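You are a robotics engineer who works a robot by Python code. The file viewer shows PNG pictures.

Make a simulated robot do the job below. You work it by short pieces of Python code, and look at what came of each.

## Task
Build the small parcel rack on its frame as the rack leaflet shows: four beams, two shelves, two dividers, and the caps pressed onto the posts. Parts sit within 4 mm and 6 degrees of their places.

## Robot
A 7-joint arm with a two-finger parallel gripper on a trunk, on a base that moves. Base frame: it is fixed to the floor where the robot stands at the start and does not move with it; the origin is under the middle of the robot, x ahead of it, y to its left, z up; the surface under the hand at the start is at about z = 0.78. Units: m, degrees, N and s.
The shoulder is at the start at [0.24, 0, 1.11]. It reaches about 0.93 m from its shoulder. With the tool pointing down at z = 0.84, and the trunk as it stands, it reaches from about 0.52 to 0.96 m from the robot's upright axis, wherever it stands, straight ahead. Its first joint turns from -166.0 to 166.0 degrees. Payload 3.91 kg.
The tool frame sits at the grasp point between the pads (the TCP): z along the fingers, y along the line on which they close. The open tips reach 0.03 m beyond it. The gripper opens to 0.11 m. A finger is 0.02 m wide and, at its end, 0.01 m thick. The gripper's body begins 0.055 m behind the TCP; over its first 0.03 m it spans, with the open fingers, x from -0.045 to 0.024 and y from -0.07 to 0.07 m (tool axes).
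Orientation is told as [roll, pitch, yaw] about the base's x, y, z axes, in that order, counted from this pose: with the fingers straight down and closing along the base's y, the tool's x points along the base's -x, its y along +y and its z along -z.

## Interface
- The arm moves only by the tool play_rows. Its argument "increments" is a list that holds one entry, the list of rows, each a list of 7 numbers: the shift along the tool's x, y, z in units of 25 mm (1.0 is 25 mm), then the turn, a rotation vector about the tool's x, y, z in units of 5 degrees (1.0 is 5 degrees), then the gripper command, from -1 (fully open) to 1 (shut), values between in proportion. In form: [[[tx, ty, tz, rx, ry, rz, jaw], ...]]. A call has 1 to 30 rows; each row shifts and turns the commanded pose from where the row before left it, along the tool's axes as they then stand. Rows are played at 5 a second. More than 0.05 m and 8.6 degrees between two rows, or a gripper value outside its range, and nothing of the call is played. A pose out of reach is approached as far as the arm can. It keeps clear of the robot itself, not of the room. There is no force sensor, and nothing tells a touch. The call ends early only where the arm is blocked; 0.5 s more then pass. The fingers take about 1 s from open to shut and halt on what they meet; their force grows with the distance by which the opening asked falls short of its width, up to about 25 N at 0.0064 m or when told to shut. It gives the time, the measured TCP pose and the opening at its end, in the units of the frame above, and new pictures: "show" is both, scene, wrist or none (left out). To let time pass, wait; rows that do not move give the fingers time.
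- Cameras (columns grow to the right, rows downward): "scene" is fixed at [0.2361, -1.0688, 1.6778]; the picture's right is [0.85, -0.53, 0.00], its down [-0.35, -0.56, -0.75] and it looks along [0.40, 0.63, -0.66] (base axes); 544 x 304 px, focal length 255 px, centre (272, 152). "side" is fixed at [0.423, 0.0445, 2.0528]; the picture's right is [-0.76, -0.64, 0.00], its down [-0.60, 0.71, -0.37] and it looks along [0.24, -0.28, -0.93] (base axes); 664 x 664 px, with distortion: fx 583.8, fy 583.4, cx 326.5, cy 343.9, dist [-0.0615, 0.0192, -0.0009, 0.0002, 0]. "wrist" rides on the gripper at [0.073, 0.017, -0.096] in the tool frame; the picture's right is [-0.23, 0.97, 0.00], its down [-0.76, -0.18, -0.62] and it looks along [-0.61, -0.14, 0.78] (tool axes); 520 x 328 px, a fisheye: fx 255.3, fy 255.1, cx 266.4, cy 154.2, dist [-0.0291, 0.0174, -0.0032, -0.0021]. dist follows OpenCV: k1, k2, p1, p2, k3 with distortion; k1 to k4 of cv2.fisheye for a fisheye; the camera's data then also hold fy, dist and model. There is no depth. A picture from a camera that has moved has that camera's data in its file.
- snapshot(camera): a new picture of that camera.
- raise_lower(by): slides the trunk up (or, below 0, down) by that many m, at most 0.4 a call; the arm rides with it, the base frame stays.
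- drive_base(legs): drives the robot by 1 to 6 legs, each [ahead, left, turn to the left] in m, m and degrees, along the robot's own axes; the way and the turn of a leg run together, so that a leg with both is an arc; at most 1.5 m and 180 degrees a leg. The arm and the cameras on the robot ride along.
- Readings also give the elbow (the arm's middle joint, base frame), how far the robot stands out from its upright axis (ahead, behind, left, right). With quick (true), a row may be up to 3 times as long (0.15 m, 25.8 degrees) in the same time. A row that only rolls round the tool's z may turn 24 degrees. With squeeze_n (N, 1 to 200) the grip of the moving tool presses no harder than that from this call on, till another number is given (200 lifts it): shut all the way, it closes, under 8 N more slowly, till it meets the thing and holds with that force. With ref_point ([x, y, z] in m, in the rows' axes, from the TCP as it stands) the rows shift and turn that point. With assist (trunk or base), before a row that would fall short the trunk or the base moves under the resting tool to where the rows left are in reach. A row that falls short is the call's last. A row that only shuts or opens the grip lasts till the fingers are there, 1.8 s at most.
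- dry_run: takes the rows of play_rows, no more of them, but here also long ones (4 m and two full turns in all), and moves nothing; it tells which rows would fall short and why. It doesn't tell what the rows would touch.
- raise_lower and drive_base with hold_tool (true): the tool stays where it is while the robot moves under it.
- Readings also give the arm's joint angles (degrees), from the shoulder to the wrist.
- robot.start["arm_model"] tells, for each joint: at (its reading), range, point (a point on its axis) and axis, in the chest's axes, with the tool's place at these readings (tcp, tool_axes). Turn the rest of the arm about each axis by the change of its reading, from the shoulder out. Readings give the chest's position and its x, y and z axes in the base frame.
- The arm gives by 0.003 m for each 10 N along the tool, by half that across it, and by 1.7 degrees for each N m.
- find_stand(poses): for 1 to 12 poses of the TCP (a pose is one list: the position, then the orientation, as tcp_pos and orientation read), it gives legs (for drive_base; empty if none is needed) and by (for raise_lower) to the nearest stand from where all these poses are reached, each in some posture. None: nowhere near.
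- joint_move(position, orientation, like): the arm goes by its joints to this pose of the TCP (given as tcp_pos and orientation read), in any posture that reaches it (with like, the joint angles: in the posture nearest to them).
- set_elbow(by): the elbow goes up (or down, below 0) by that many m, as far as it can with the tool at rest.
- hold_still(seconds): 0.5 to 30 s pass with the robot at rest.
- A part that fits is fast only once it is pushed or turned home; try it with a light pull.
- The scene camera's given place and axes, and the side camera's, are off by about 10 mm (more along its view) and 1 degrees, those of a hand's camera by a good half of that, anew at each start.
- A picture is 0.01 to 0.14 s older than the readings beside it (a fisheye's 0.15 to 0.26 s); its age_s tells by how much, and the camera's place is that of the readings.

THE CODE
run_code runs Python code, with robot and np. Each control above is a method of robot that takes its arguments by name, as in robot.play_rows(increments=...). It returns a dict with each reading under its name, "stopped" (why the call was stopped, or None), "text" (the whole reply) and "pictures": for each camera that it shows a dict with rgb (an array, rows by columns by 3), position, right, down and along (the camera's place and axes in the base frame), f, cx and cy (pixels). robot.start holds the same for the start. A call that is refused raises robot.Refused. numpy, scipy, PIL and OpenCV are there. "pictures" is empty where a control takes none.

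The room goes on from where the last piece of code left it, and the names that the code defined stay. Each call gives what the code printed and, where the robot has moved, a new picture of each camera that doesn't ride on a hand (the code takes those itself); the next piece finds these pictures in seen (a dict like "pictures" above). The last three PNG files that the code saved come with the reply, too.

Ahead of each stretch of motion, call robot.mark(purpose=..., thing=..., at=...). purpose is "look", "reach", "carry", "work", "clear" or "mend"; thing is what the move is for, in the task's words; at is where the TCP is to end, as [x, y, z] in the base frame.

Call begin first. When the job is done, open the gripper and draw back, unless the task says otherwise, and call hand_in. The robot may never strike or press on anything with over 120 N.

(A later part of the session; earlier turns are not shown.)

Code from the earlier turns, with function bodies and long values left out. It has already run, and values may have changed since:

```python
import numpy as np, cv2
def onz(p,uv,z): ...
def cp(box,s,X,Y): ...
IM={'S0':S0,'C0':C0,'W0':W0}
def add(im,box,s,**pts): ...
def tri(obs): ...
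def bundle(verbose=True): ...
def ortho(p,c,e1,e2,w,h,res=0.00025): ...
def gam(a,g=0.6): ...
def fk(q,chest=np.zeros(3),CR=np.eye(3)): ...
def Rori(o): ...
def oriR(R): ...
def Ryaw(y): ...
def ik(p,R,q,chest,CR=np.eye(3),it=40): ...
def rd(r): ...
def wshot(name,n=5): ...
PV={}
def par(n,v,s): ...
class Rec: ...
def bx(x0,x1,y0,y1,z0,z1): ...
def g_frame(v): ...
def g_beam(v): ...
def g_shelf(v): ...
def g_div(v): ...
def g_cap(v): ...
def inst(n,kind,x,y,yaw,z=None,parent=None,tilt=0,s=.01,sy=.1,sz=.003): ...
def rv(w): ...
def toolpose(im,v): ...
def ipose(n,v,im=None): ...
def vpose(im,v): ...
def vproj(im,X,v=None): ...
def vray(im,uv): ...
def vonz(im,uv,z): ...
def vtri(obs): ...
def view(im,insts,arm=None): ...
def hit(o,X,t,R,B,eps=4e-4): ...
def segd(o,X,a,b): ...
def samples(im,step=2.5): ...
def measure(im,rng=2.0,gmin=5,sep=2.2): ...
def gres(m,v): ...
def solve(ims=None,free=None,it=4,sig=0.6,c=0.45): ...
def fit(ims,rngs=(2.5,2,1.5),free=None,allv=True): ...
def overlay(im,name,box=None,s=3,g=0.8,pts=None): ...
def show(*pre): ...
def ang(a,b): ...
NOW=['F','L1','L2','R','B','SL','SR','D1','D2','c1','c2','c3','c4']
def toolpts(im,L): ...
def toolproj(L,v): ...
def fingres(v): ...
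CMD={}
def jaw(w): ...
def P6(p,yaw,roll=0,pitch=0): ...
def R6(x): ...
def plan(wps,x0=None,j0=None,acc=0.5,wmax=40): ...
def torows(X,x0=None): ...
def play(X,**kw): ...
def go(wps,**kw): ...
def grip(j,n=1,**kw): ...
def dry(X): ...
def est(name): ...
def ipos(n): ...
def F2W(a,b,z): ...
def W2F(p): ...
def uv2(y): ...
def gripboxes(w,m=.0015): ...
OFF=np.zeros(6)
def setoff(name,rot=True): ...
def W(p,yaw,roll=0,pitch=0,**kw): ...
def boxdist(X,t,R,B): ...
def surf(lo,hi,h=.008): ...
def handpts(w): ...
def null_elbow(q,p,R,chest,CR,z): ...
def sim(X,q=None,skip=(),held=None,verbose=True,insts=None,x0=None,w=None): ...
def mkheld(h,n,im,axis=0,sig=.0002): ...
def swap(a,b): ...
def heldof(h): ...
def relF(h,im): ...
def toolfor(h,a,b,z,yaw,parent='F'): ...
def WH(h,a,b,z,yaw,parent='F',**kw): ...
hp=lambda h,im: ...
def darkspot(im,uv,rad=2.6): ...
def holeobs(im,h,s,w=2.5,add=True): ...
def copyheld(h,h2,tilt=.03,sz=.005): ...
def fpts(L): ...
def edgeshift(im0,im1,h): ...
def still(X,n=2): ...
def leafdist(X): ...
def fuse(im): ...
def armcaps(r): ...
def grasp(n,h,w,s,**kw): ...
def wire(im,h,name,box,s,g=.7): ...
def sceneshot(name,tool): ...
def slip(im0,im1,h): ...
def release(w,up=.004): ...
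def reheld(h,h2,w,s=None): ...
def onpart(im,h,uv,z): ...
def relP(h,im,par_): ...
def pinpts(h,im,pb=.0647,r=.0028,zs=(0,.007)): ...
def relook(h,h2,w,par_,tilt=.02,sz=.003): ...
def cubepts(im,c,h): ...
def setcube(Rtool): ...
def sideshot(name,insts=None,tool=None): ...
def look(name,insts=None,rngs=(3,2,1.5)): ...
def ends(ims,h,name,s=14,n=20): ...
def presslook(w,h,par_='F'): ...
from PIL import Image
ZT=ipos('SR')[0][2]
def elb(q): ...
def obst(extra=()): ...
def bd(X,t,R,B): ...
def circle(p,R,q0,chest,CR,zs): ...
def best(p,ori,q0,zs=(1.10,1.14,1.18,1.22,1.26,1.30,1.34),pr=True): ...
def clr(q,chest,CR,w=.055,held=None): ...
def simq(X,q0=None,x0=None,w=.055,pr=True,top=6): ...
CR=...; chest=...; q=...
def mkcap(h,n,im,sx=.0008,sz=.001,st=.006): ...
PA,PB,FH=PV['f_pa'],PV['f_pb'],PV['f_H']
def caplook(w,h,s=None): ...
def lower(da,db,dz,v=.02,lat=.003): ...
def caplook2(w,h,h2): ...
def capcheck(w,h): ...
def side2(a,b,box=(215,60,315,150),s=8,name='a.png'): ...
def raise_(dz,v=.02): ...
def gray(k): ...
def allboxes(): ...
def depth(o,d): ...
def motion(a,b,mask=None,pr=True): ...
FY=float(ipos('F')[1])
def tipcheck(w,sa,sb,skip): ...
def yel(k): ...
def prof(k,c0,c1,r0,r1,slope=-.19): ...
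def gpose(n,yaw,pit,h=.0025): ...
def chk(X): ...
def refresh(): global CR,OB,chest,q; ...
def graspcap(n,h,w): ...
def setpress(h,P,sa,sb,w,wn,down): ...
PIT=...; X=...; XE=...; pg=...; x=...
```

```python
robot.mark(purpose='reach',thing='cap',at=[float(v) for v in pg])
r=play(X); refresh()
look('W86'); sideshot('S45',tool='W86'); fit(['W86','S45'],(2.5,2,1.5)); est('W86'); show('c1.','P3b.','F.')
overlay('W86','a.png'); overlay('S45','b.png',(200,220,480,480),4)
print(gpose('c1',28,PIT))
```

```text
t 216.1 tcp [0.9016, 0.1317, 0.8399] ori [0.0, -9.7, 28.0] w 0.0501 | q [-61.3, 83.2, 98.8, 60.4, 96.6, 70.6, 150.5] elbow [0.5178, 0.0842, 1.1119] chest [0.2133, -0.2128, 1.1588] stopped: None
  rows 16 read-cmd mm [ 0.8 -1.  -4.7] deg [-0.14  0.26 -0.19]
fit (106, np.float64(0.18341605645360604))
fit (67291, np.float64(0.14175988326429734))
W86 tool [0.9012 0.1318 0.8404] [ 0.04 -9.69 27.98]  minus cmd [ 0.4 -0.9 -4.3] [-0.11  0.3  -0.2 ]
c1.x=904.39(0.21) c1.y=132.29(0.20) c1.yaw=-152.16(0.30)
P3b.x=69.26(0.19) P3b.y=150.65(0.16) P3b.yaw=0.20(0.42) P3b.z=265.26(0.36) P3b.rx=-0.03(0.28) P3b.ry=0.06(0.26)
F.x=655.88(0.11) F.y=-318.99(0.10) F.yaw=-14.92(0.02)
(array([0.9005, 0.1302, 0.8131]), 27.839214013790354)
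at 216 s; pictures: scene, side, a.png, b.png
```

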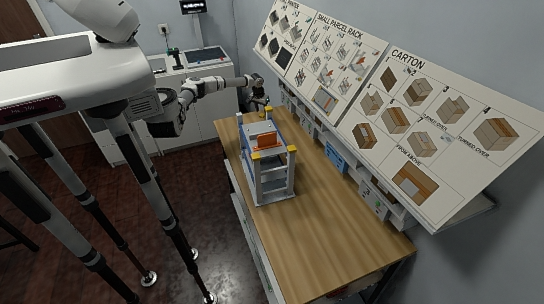

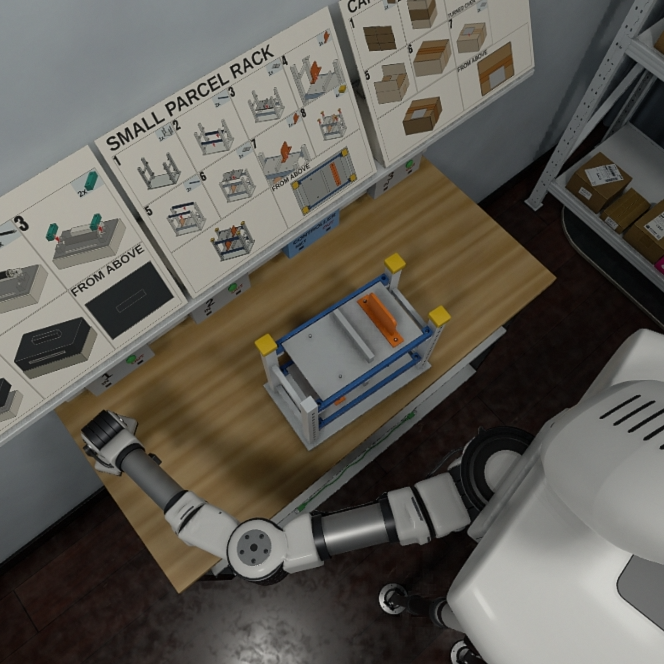

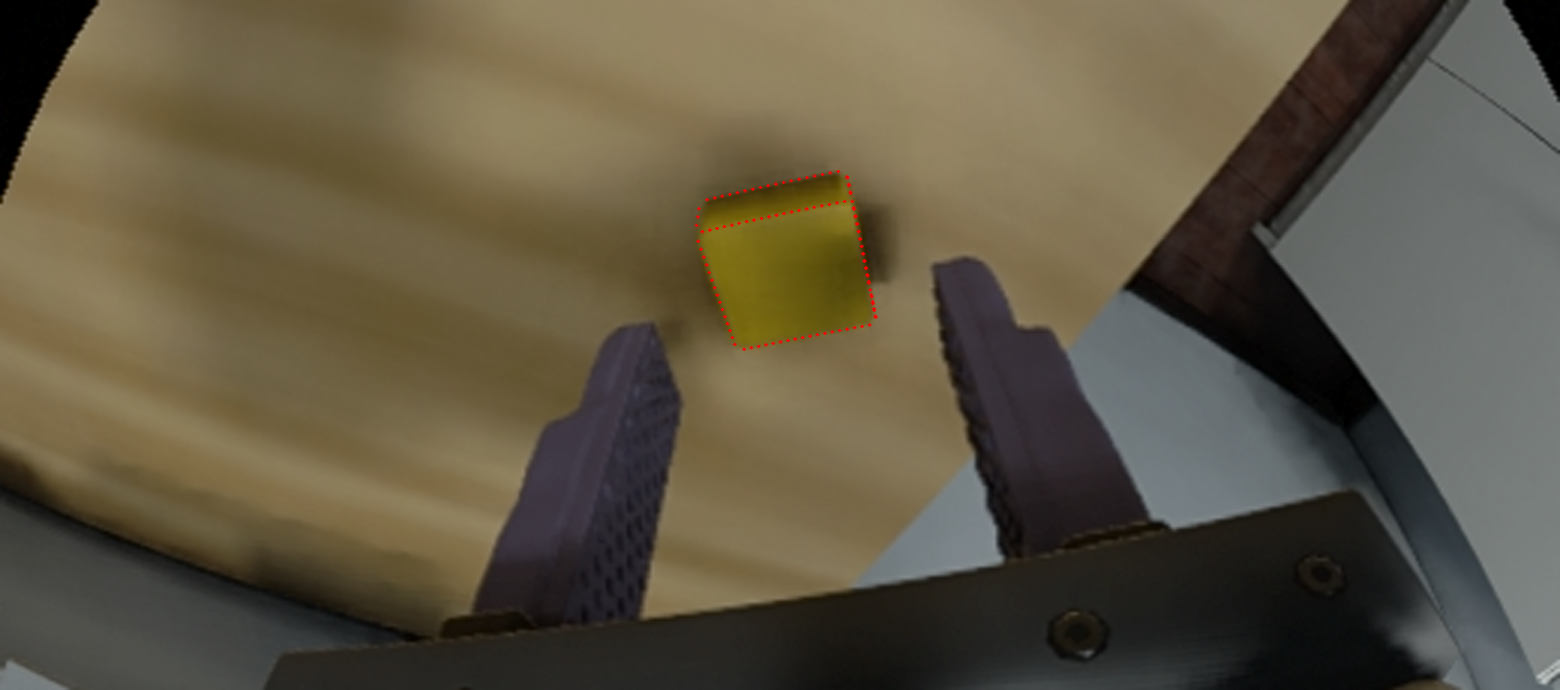

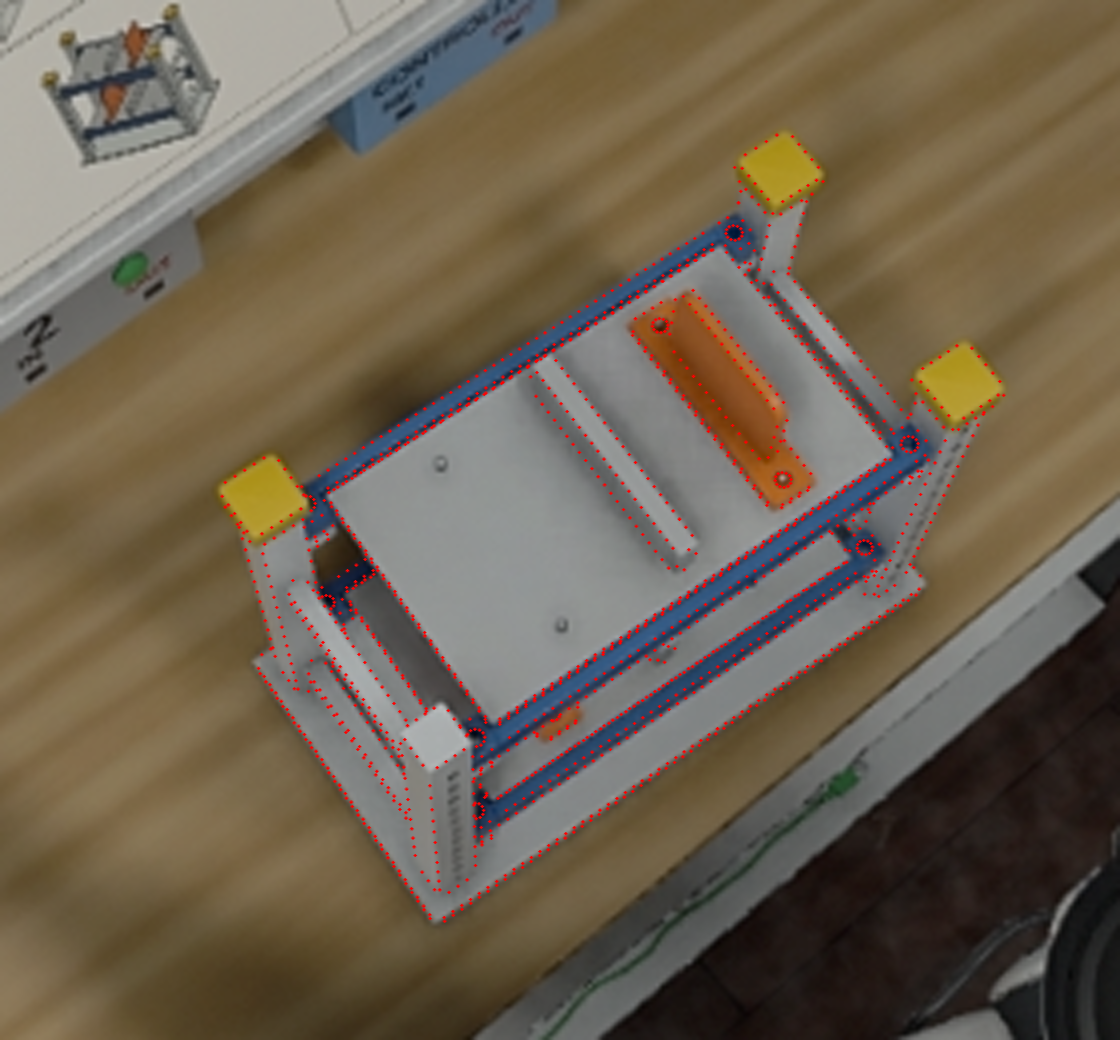

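```python
pg,yc=gpose('c1',28,PIT); t,R=toolpose('W86',PV)
x=CMD['x'].copy(); x[:2]+=(pg-t)[:2]*.75; x[2]+=pg[2]-t[2]; x[5]+=yc-27.98
r=play(still(plan([dict(x=x,v=.06)])))
look('W87'); est('W87'); overlay('W87','a.png'); print(pg)
```

```text
t 217.2 tcp [0.9031, 0.1306, 0.815] ori [0.1, -9.8, 28.1] w 0.0501 | q [-60.2, 81.2, 99.8, 58.3, 97.4, 68.5, 151.0] elbow [0.5227, 0.0744, 1.0981] chest [0.2133, -0.2128, 1.1588] stopped: None
  rows 5 read-cmd mm [ 2.9 -0.9 -2.4] deg [-0.01  0.22  0.07]
fit (88, np.float64(0.20510137428915187))
W87 tool [0.9034 0.1306 0.8152] [ 0.08 -9.73 28.07]  minus cmd [ 3.2 -0.9 -2.2] [-0.06  0.28  0.04]
[0.9005 0.1302 0.8131]
at 217 s; pictures: scene, side, a.png
```

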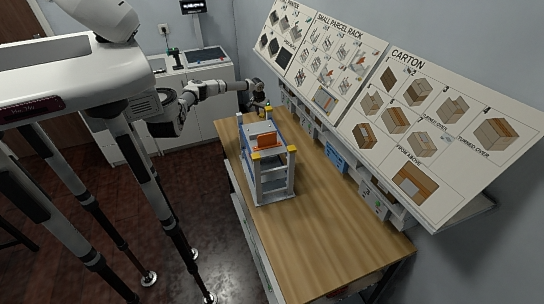

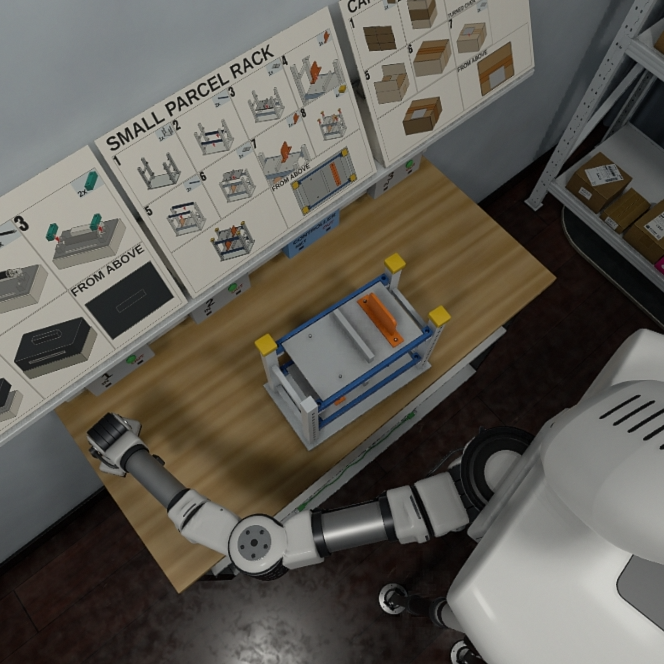

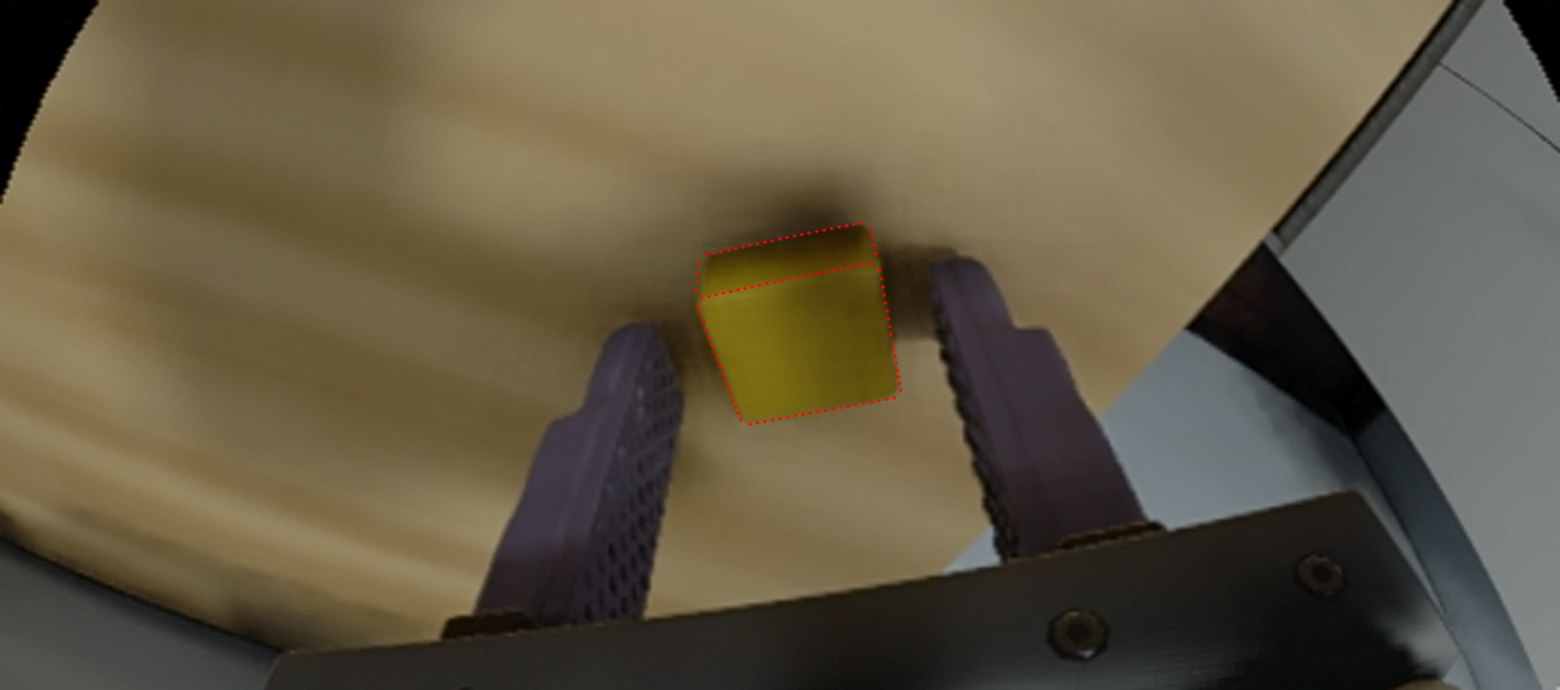

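```python
r=graspcap('c1','K4','W88')
OFF[:]=[.0005,-.001,-.001,0,0,0]
x=CMD['x'].copy(); x1=x.copy(); x1[2]+=.025; pit=x[4]
tgt=toolfor('K4',-PA,PB,FH+.006,0)-OFF; print(tgt)
hi=toolfor('K4',-PA,PB,FH+.028,0)-OFF
mid=toolfor('K4',-PA+.015,PB+.10,FH+.028,10)-OFF
wps=[dict(x=x1,v=.1,r=.015),W(F2W(.055,.44,.10),x[5]-5,pitch=pit,v=.22,r=.05),dict(x=mid,v=.24,r=.04),dict(x=hi,v=.14,r=.015),dict(x=tgt,v=.05)]
XC=still(plan(wps)); chk(XC); print(XC.round(3)); Q=simq(XC,w=.031,top=8); print(Q.max(0).round()); o=sim(XC,held=heldof('K4')); dry(XC)
```

```text
t 218.2 tcp [0.9031, 0.1306, 0.815] ori [0.1, -9.8, 28.1] w 0.0307 | q [-60.2, 81.2, 99.8, 58.3, 97.4, 68.5, 151.0] elbow [0.5227, 0.0744, 1.0981] chest [0.2133, -0.2128, 1.1588] stopped: None
  rows 1 read-cmd mm [ 2.9 -0.9 -2.4] deg [-0.01  0.22  0.07]
cap was off the closing line by 1.1 mm
fit (58, np.float64(0.2016459154416712))
K4.x=-3.52(0.30) K4.y=0.01(0.17) K4.yaw=0.07(0.31) K4.z=-34.47(0.51) K4.rx=-0.01(0.22) K4.ry=9.73(0.31)
W88 tool [0.9035 0.1305 0.8148] [ 0.08 -9.73 28.07]  minus cmd [ 3.3 -1.  -2.6] [-0.06  0.27  0.04]
[  0.624   -0.1546   1.0952   0.0259  -9.733  -14.9863]
rows 18 max step 0.048 m 4.2 deg
[[  0.9     0.131   0.827   0.    -10.     28.049   1.   ]
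 [  0.887   0.125   0.849   0.    -10.     27.231   1.   ]
 [  0.852   0.108   0.866   0.     -9.999  24.949   1.   ]
 [  0.82    0.088   0.891   0.001  -9.985  21.929   1.   ]
 [  0.794   0.065   0.923   0.005  -9.952  18.039   1.   ]
 [  0.77    0.042   0.958   0.008  -9.913  13.879   1.   ]
 [  0.747   0.019   0.993   0.012  -9.873   9.719   1.   ]
 [  0.723  -0.004   1.028   0.016  -9.833   5.558   1.   ]
 [  0.7    -0.027   1.063   0.02   -9.794   1.398   1.   ]
 [  0.677  -0.05    1.097   0.024  -9.756  -2.736   1.   ]
 [  0.658  -0.078   1.115   0.026  -9.736  -6.577   1.   ]
 [  0.646  -0.105   1.117   0.026  -9.733  -9.579   1.   ]
 [  0.635  -0.13    1.117   0.026  -9.733 -12.361   1.   ]
 [  0.625  -0.152   1.114   0.026  -9.733 -14.708   1.   ]
 [  0.624  -0.155   1.103   0.026  -9.733 -14.986   1.   ]
 [  0.624  -0.155   1.095   0.026  -9.733 -14.986   1.   ]
 [  0.624  -0.155   1.095   0.026  -9.733 -14.986   1.   ]
 [  0.624  -0.155   1.095   0.026  -9.733 -14.986   1.   ]]
n 18 q end [-88 106  68 139  69  85 140] elbow z 1.268 [('fing-rack', 9, 15), ('wrist-leaf', 52, 1), ('fore-leaf', 53, 1), ('body-rack', 87, 8), ('body-table', 96, 0), ('body-leaf', 105, 0), ('wrist-rack', 111, 15), ('cam-table', 113, 0)]
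[-61. 106.  99. 139.  98.  88. 150.]
sim rows 18 ik err 0.0000 q end [-88.39 105.54  67.86 139.21  69.5   84.51 140.05   1.27] min [-92.6  82.3  65.2  60.2  67.   69.2 140.1   1.1] max [-61.2 106.4  99.5 139.2  97.7  88.  150.2   1.3]
  near: held-F 6@15, fing-F 9@15
dry: every row is in reach
at 218 s; pictures: scene, side, a.png
```

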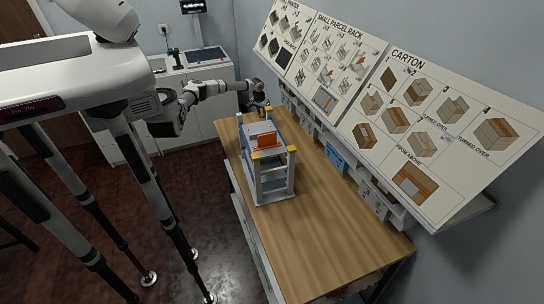

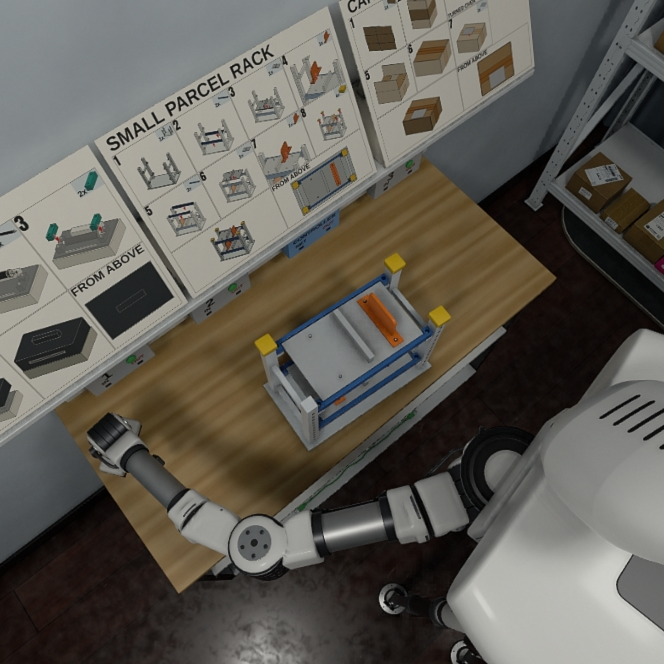

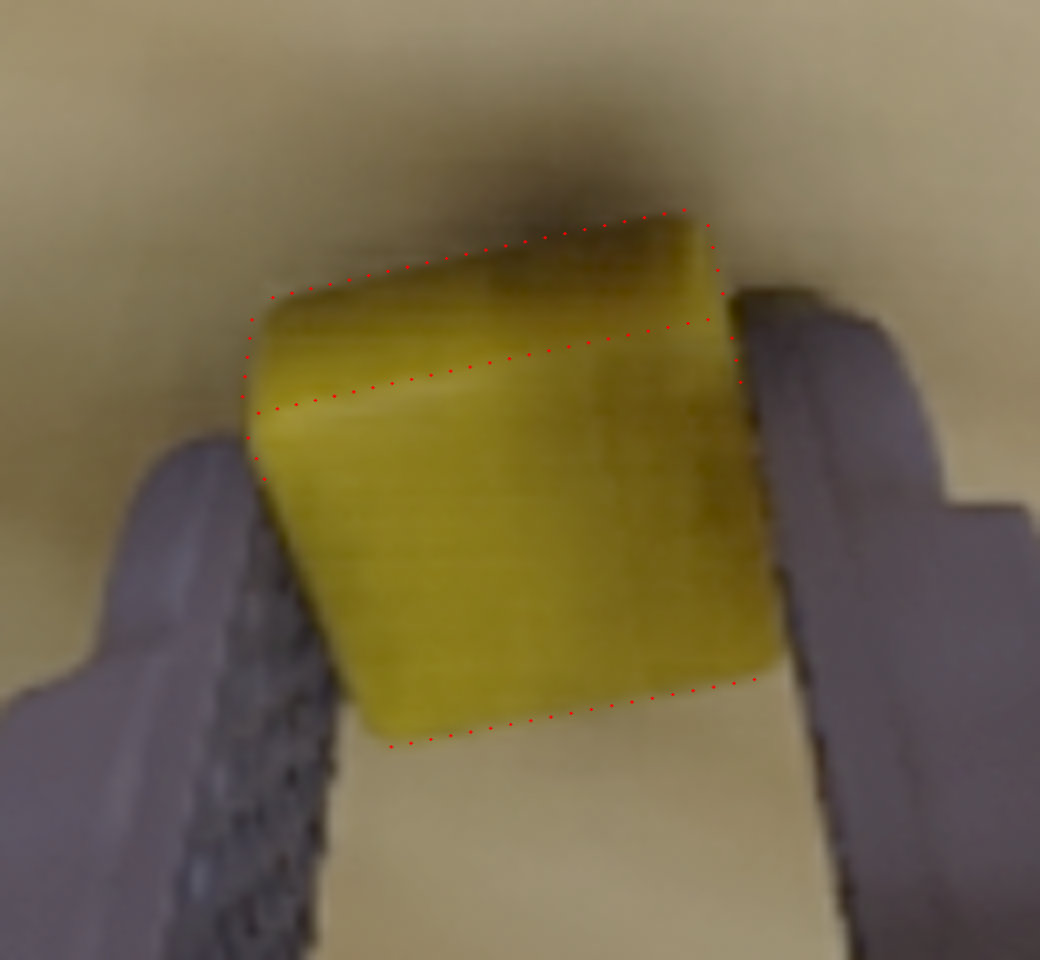

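```python
robot.mark(purpose='carry',thing='cap',at=[float(v) for v in toolfor('K4',-PA,PB,FH-.009,0)[:3]])
r=play(XC); refresh()
caplook('W89','K4','S46')
overlay('W89','a.png'); overlay('W89','b.png',(200,30,330,160),9,.7)
```

```text
t 221.9 tcp [0.624, -0.1546, 1.094] ori [0.1, -9.9, -15.3] w 0.0307 | q [-88.4, 104.5, 67.5, 139.6, 70.0, 85.2, 140.0] elbow [0.3596, 0.1282, 1.2625] chest [0.2133, -0.2128, 1.1583] stopped: None
  rows 18 read-cmd mm [-0.  -0.  -1.2] deg [ 0.03 -0.18 -0.3 ]
fit (1122, np.float64(0.20961850138827243))
fit (1169, np.float64(0.19493088620116894))
fit (69132, np.float64(0.14246089470420026))
W89 tool [ 0.6236 -0.1555  1.0946] [ -0.03  -9.9  -15.26]  minus cmd [-0.5 -1.  -0.6] [-0.1  -0.14 -0.28]
K4.x=-3.33(0.22) K4.y=-0.01(0.14) K4.yaw=0.12(0.25) K4.z=-34.65(0.43) K4.rx=-0.05(0.22) K4.ry=9.81(0.25)
K4 in frame: centre [-70.63 149.58 279.98] yaw,pitch,roll [-0.23 -0.08 -0.1 ]
  off post (a,b,z) mm [-0.6  -0.36  6.19]
at 222 s; pictures: scene, side, a.png, b.png
```

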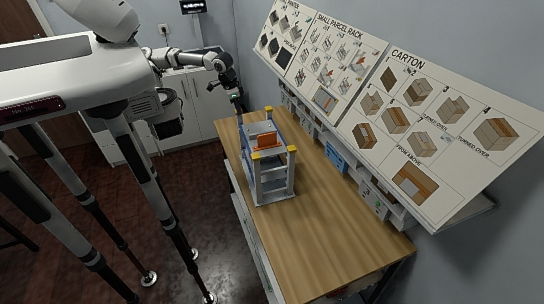

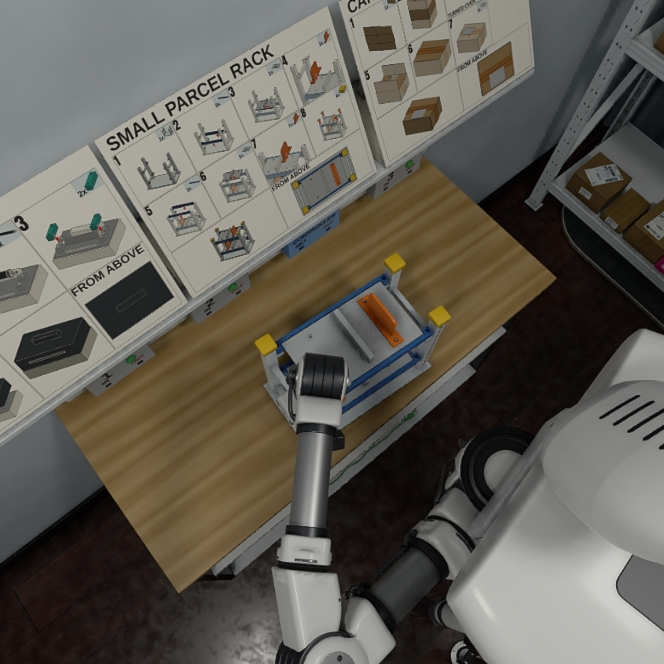

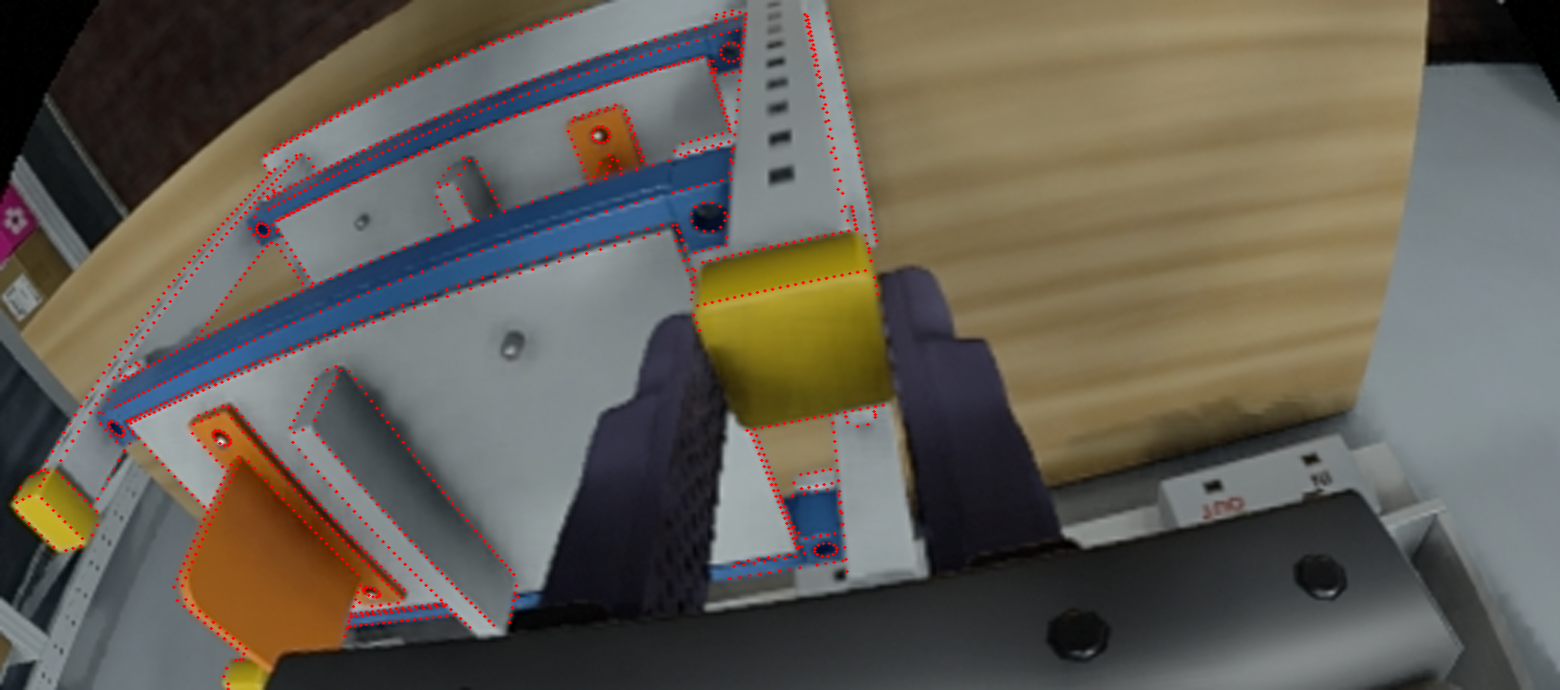

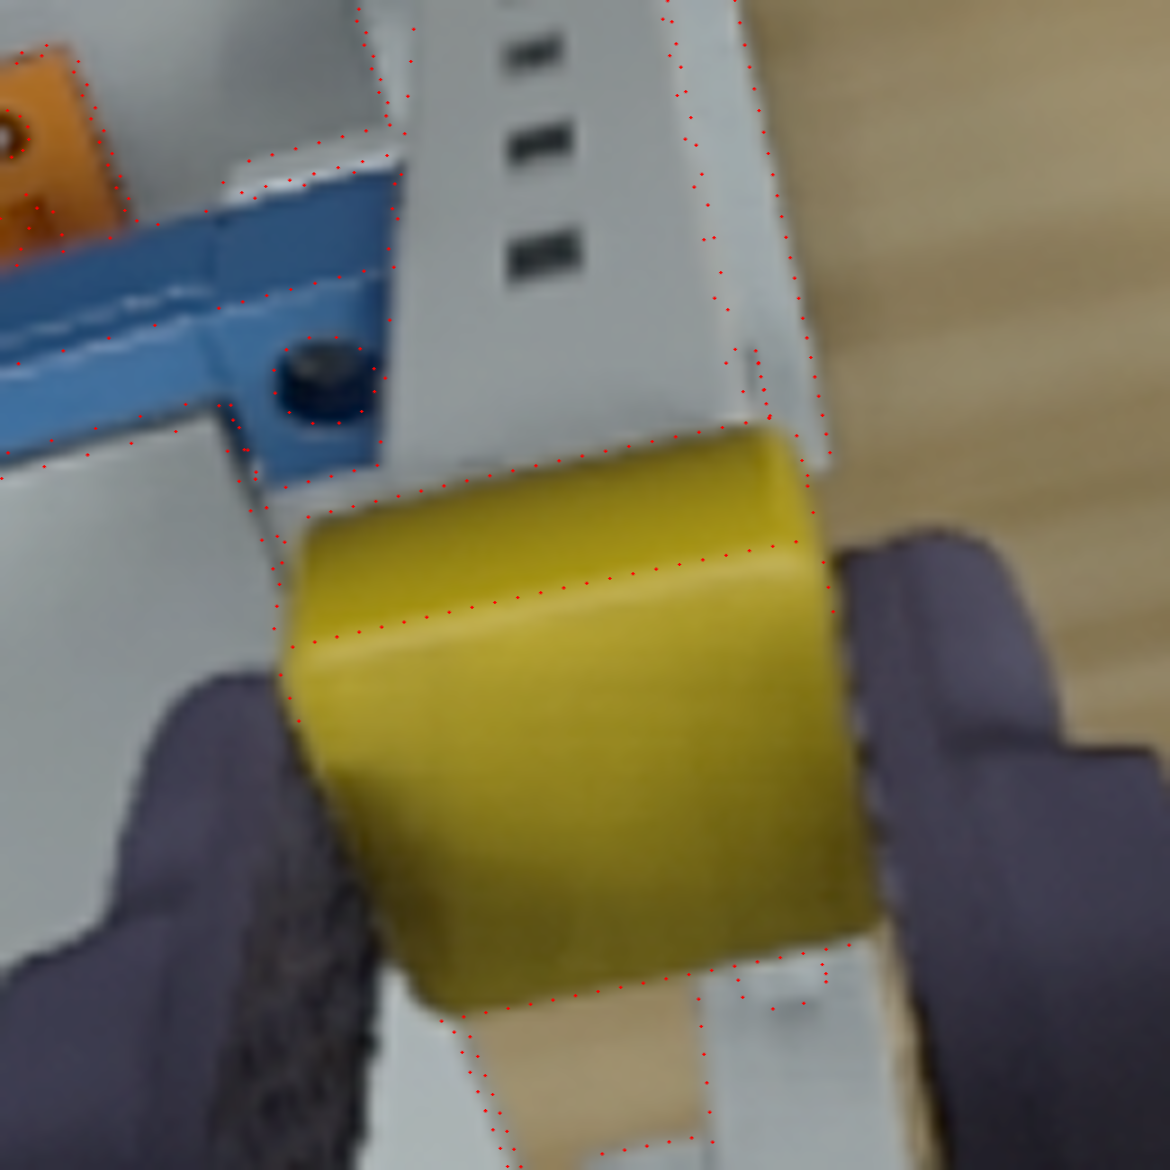

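```python
r=play(lower(.0005,.0002,.0062+.0068))
capcheck('W90','K4'); side2('W89','W90',box=(195,50,335,160),s=6)
```

```text
t 223.2 tcp [0.6252, -0.1545, 1.0788] ori [0.0, -10.0, -15.1] w 0.0307 | q [-88.2, 103.7, 69.9, 140.4, 72.3, 84.1, 139.7] elbow [0.3595, 0.1325, 1.2543] chest [0.2133, -0.2128, 1.1584] stopped: None
  rows 6 read-cmd mm [ 0.6 -0.  -3.4] deg [-0.09 -0.25 -0.12]
fit (1124, np.float64(0.20418736217008715))
W90 tool [ 0.6246 -0.1549  1.0806] [ -0.03  -9.97 -15.22]  minus cmd [ 0.1 -0.4 -1.6] [-0.12 -0.21 -0.25]
K4 in frame: centre [-69.73 150.41 266.  ] yaw,pitch,roll [-0.2  -0.15 -0.1 ]
  off post if no slip (a,b,z) mm [ 0.3   0.47 -7.79]
at 223 s; pictures: scene, side, a.png
```

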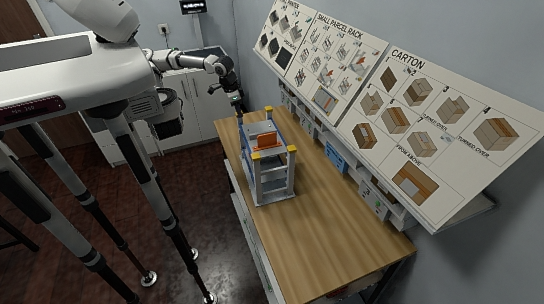

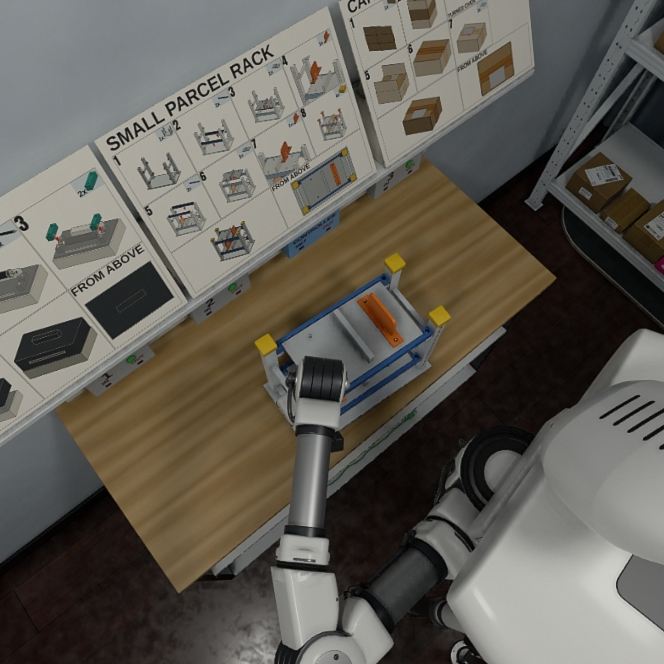

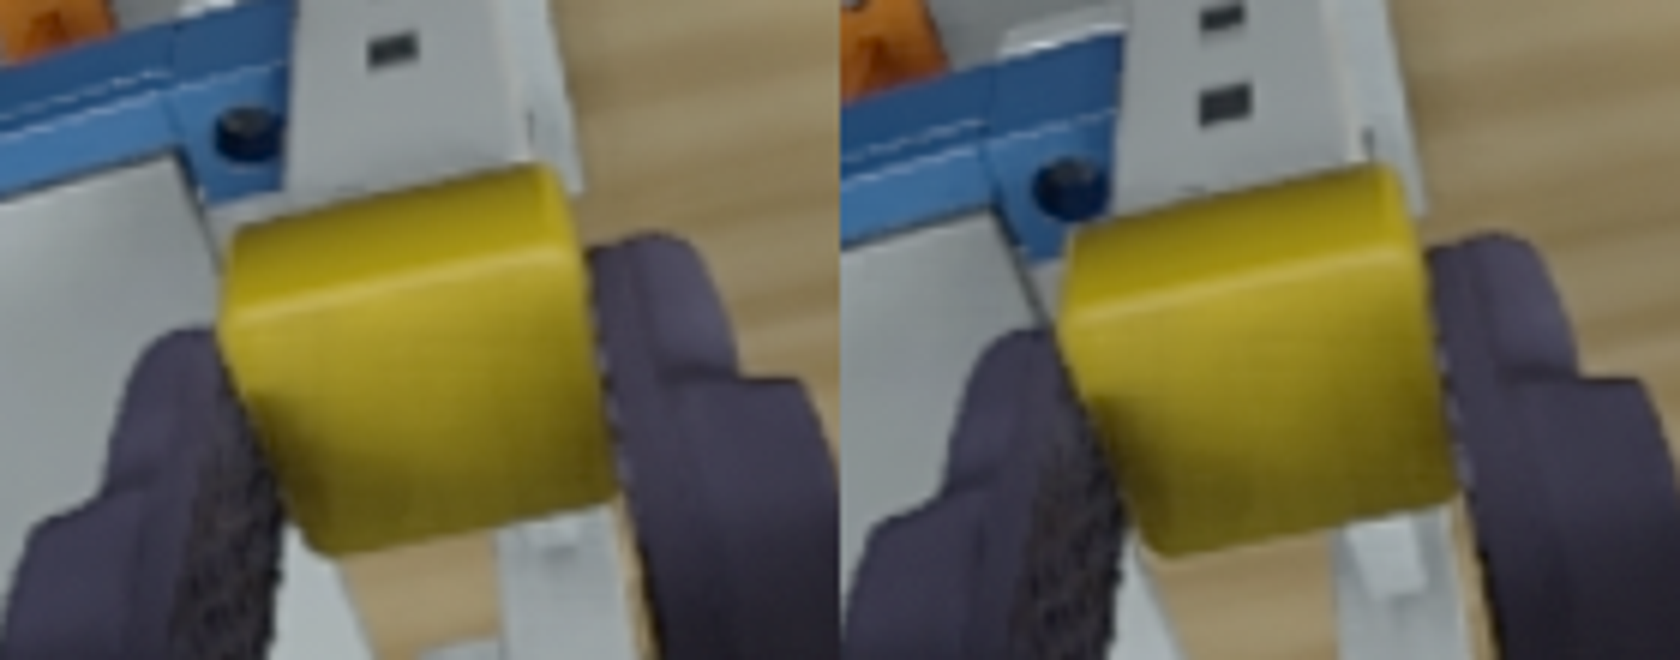

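```python
r=setpress('K4','P4',-1,1,'W90','W91',.0015)
fit(['W91'],(2,1.5),free=lambda k:k.startswith('P4.'),allv=False); show('P4.')
```

```text
t 224.3 tcp [0.6252, -0.1544, 1.0792] ori [0.1, -9.5, -15.3] w 0.042 | q [-87.9, 103.9, 70.2, 140.2, 72.3, 84.3, 139.5] elbow [0.3629, 0.131, 1.2567] chest [0.2133, -0.2128, 1.1583] stopped: None
  rows 3 read-cmd mm [ 0.6  0.1 -1.5] deg [ 0.13  0.21 -0.3 ]
rows 14 max step 0.010 m 4.5 deg
t 227.5 tcp [0.6263, -0.1562, 1.0894] ori [0.1, -0.1, -15.2] w 0.0 | q [-82.4, 107.9, 72.4, 133.7, 65.1, 89.8, 140.7] elbow [0.3944, 0.1192, 1.2796] chest [0.2103, -0.213, 1.1595] stopped: None
  rows 14 read-cmd mm [-0.5 -0.5 13.9] deg [ 0.07 -0.12 -0.21]
fit (905, np.float64(0.19610563056980046))
W91 tool [ 0.6268 -0.157   1.0902] [  0.1   -0.06 -15.23]  minus cmd [ 0.  -1.3 14.7] [ 0.08 -0.09 -0.25]
tips off nominal cap top mm [ 0.22 -0.83  2.28]
fit (50, np.float64(0.12629588193198252))
P4.x=-69.56(0.55) P4.y=150.28(0.37) P4.yaw=-0.26(0.50) P4.z=265.59(1.44) P4.rx=0.03(0.56) P4.ry=-0.01(0.42)
at 228 s; pictures: scene, side, a.png, b.png
```

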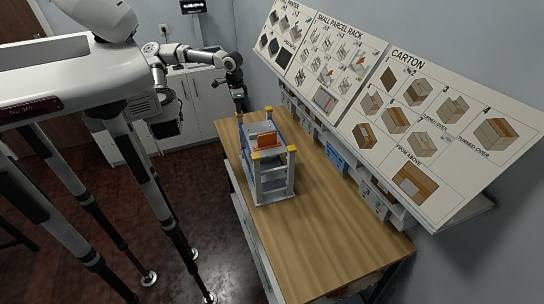

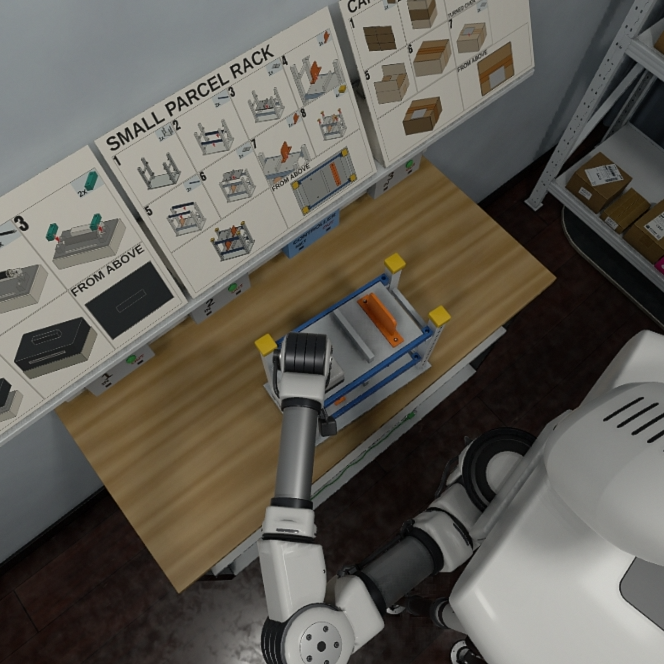

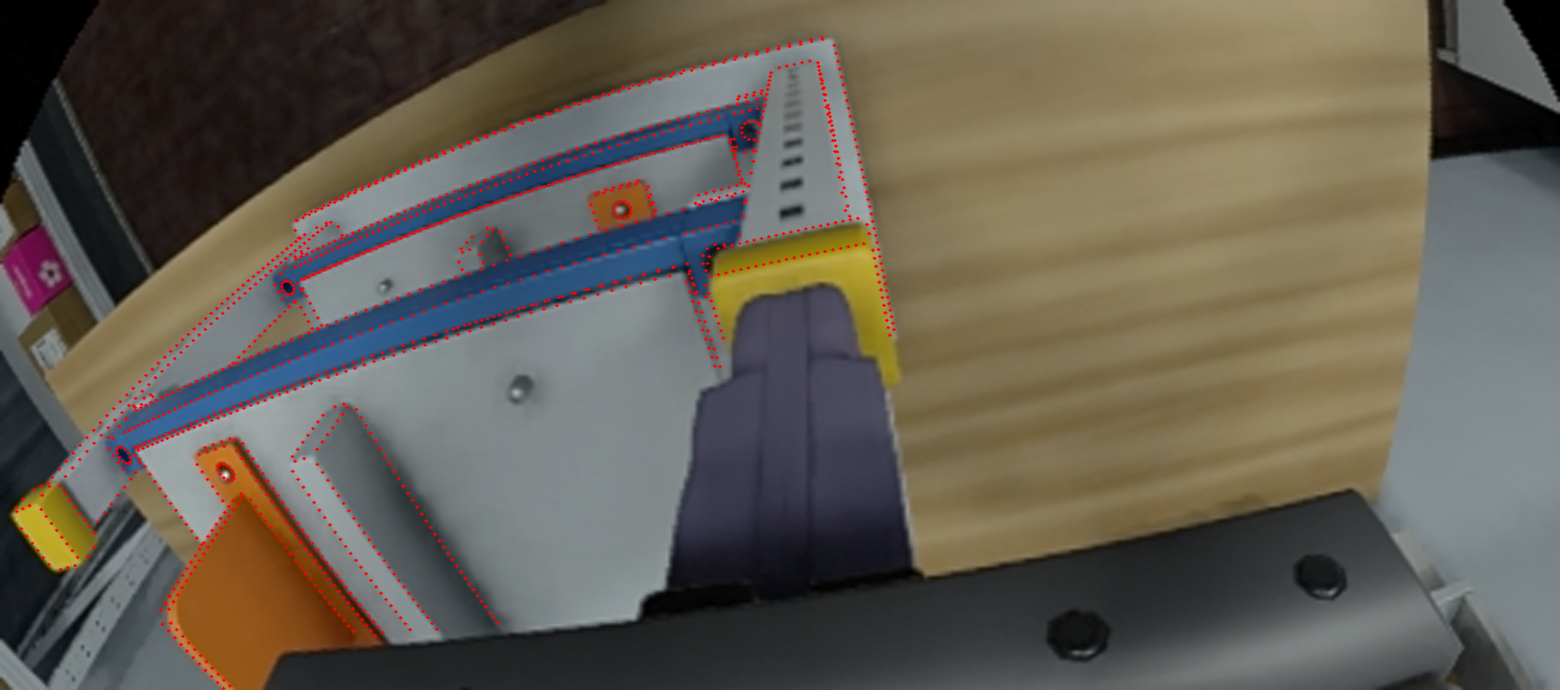

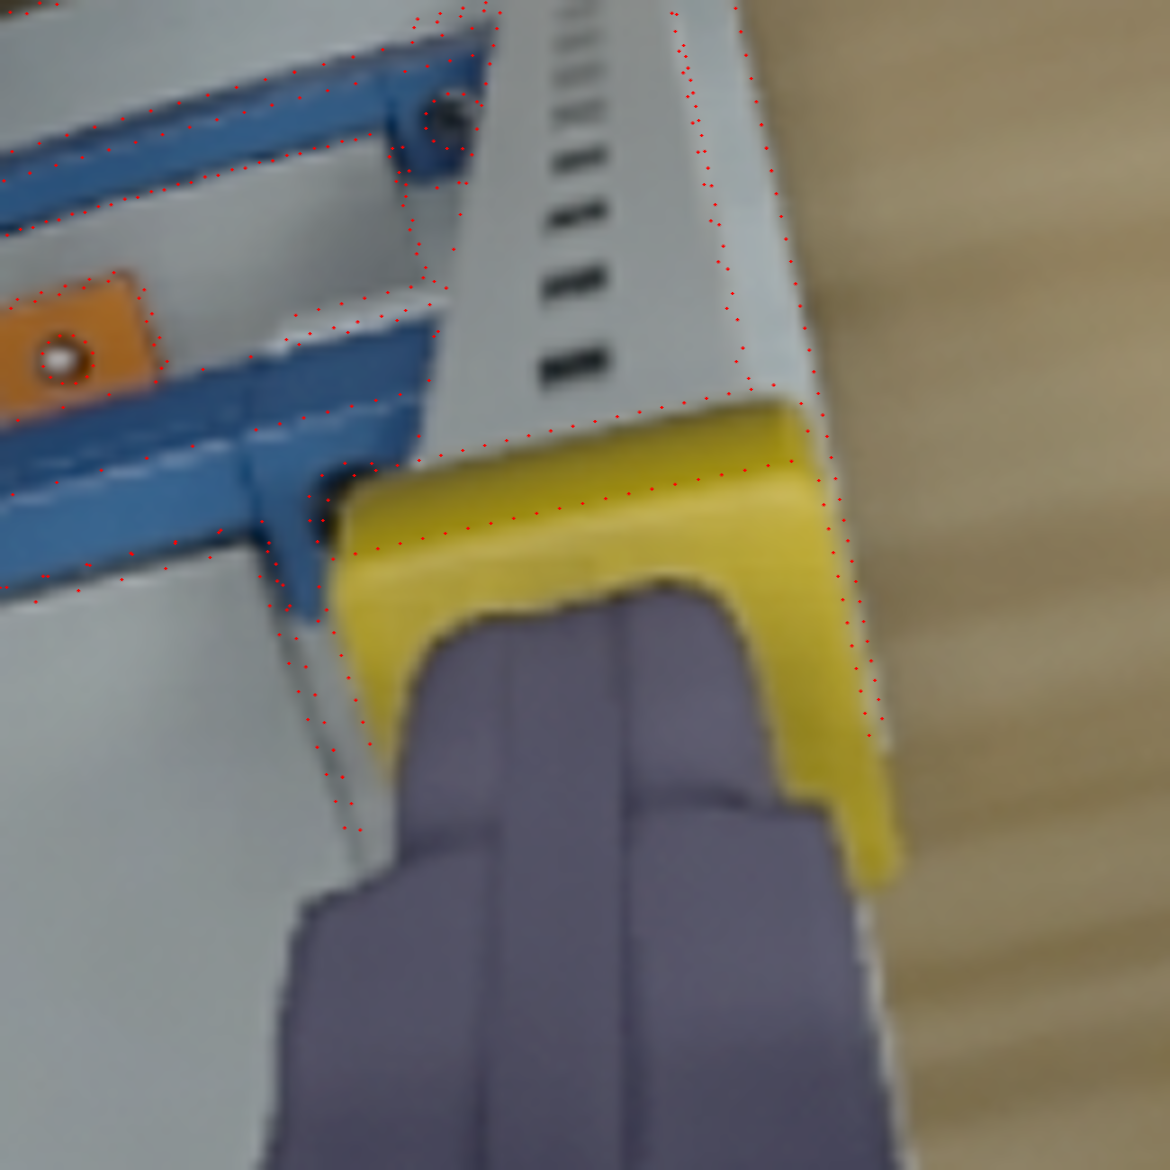

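```python
OFF[:]=[0,0,0,0,0,0]
x=CMD['x'].copy(); end=F2W(-.07,.29,.39)
X=still(plan([W(np.r_[x[:2],ZT+.35],x[5],v=.12,r=.02),W(end,x[5],v=.2,j=-1)]),4); chk(X); simq(X[3:],x0=X[2,:6],w=.11); dry(X)
robot.mark(purpose='clear',thing='cap',at=[float(v) for v in end])
r=play(X); refresh()
look('W92'); sideshot('S47',tool='W92'); fit(['W92','S47','W91','W89'],(2.5,2,1.5)); est('W92')
show('F.','LB.','LF.','LS.','LD.','UB.','UF.','US.','UD.','P1.','P2.','P3b.','P4.')
overlay('W92','a.png'); overlay('S47','b.png',(230,230,480,480),5)
Image.fromarray(np.clip(IM['S47']['rgb'],0,255).astype(np.uint8)).crop((170,100,470,460)).resize((1200,1440),Image.LANCZOS).save('c.png')
```

```text
rows 12 max step 0.036 m 0.0 deg
n 9 q end [-90 107  67 113  65 103 165] elbow z 1.280 [('fing-rack', 52, 0), ('body-rack', 137, 0), ('wrist-rack', 155, 0), ('cam-rack', 174, 0), ('body-leaf', 181, 2), ('wrist-leaf', 196, 0)]
dry: every row is in reach
t 230.0 tcp [0.6645, -0.0209, 1.1682] ori [0.0, -0.1, -15.3] w 0.1095 | q [-90.0, 106.9, 67.0, 113.6, 64.7, 103.0, 164.8] elbow [0.3501, 0.1274, 1.2791] chest [0.2146, -0.2119, 1.1597] stopped: None
  rows 12 read-cmd mm [ 1.6 -0.2 -1.7] deg [-0.03 -0.1  -0.31]
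fit (793, np.float64(0.15835765068781235))
fit (72732, np.float64(0.14319559284898664))
W92 tool [ 0.6641 -0.0215  1.1694] [ -0.04   0.   -15.25]  minus cmd [ 1.1 -0.7 -0.5] [-0.04  0.01 -0.26]
F.x=655.89(0.10) F.y=-318.96(0.10) F.yaw=-14.92(0.02)
LB.x=71.08(0.06) LB.y=0.57(0.07) LB.yaw=90.00(0.02) LB.z=67.65(0.08) LB.rx=-0.22(0.13) LB.ry=-0.03(0.03)
LF.x=-69.61(0.06) LF.y=0.52(0.13) LF.yaw=-90.13(0.02) LF.z=68.43(0.13) LF.rx=-0.56(0.13) LF.ry=0.18(0.06)
LS.x=-0.42(0.04) LS.y=-0.08(0.04) LS.yaw=-0.11(0.02) LS.z=84.01(0.08) LS.rx=0.13(0.03) LS.ry=-0.05(0.05)
LD.x=0.11(0.08) LD.y=65.92(0.07) LD.yaw=-0.48(0.09) LD.z=5.43(0.15) LD.rx=-0.08(0.09) LD.ry=-0.02(0.12)
UB.x=70.78(0.06) UB.y=0.91(0.04) UB.yaw=89.98(0.02) UB.z=213.22(0.11) UB.rx=-0.04(0.12) UB.ry=0.00(0.03)
UF.x=-70.32(0.06) UF.y=0.57(0.10) UF.yaw=-89.88(0.03) UF.z=212.90(0.20) UF.rx=0.52(0.11) UF.ry=0.02(0.07)
US.x=-0.46(0.04) US.y=0.91(0.04) US.yaw=-0.00(0.02) US.z=229.37(0.10) US.rx=0.08(0.03) US.ry=-0.00(0.04)
UD.x=-0.88(0.06) UD.y=-65.23(0.05) UD.yaw=-0.21(0.05) UD.z=5.53(0.08) UD.rx=0.03(0.06) UD.ry=-0.02(0.05)
P1.x=70.06(0.10) P1.y=-150.07(0.08) P1.yaw=-0.14(0.20) P1.z=265.36(0.12) P1.rx=-0.58(0.23) P1.ry=-0.45(0.19)
P2.x=-69.49(0.17) P2.y=-150.00(0.20) P2.yaw=-0.22(0.60) P2.z=264.94(0.20) P2.rx=-1.08(0.36) P2.ry=-0.18(0.45)
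P3b.x=69.17(0.16) P3b.y=150.63(0.15) P3b.yaw=0.17(0.39) P3b.z=265.24(0.29) P3b.rx=-0.04(0.28) P3b.ry=0.01(0.26)
P4.x=-69.49(0.22) P4.y=150.23(0.28) P4.yaw=-0.10(0.42) P4.z=265.22(0.50) P4.rx=0.28(0.47) P4.ry=-0.06(0.38)
at 230 s; pictures: scene, side, a.png, b.png, c.png
```

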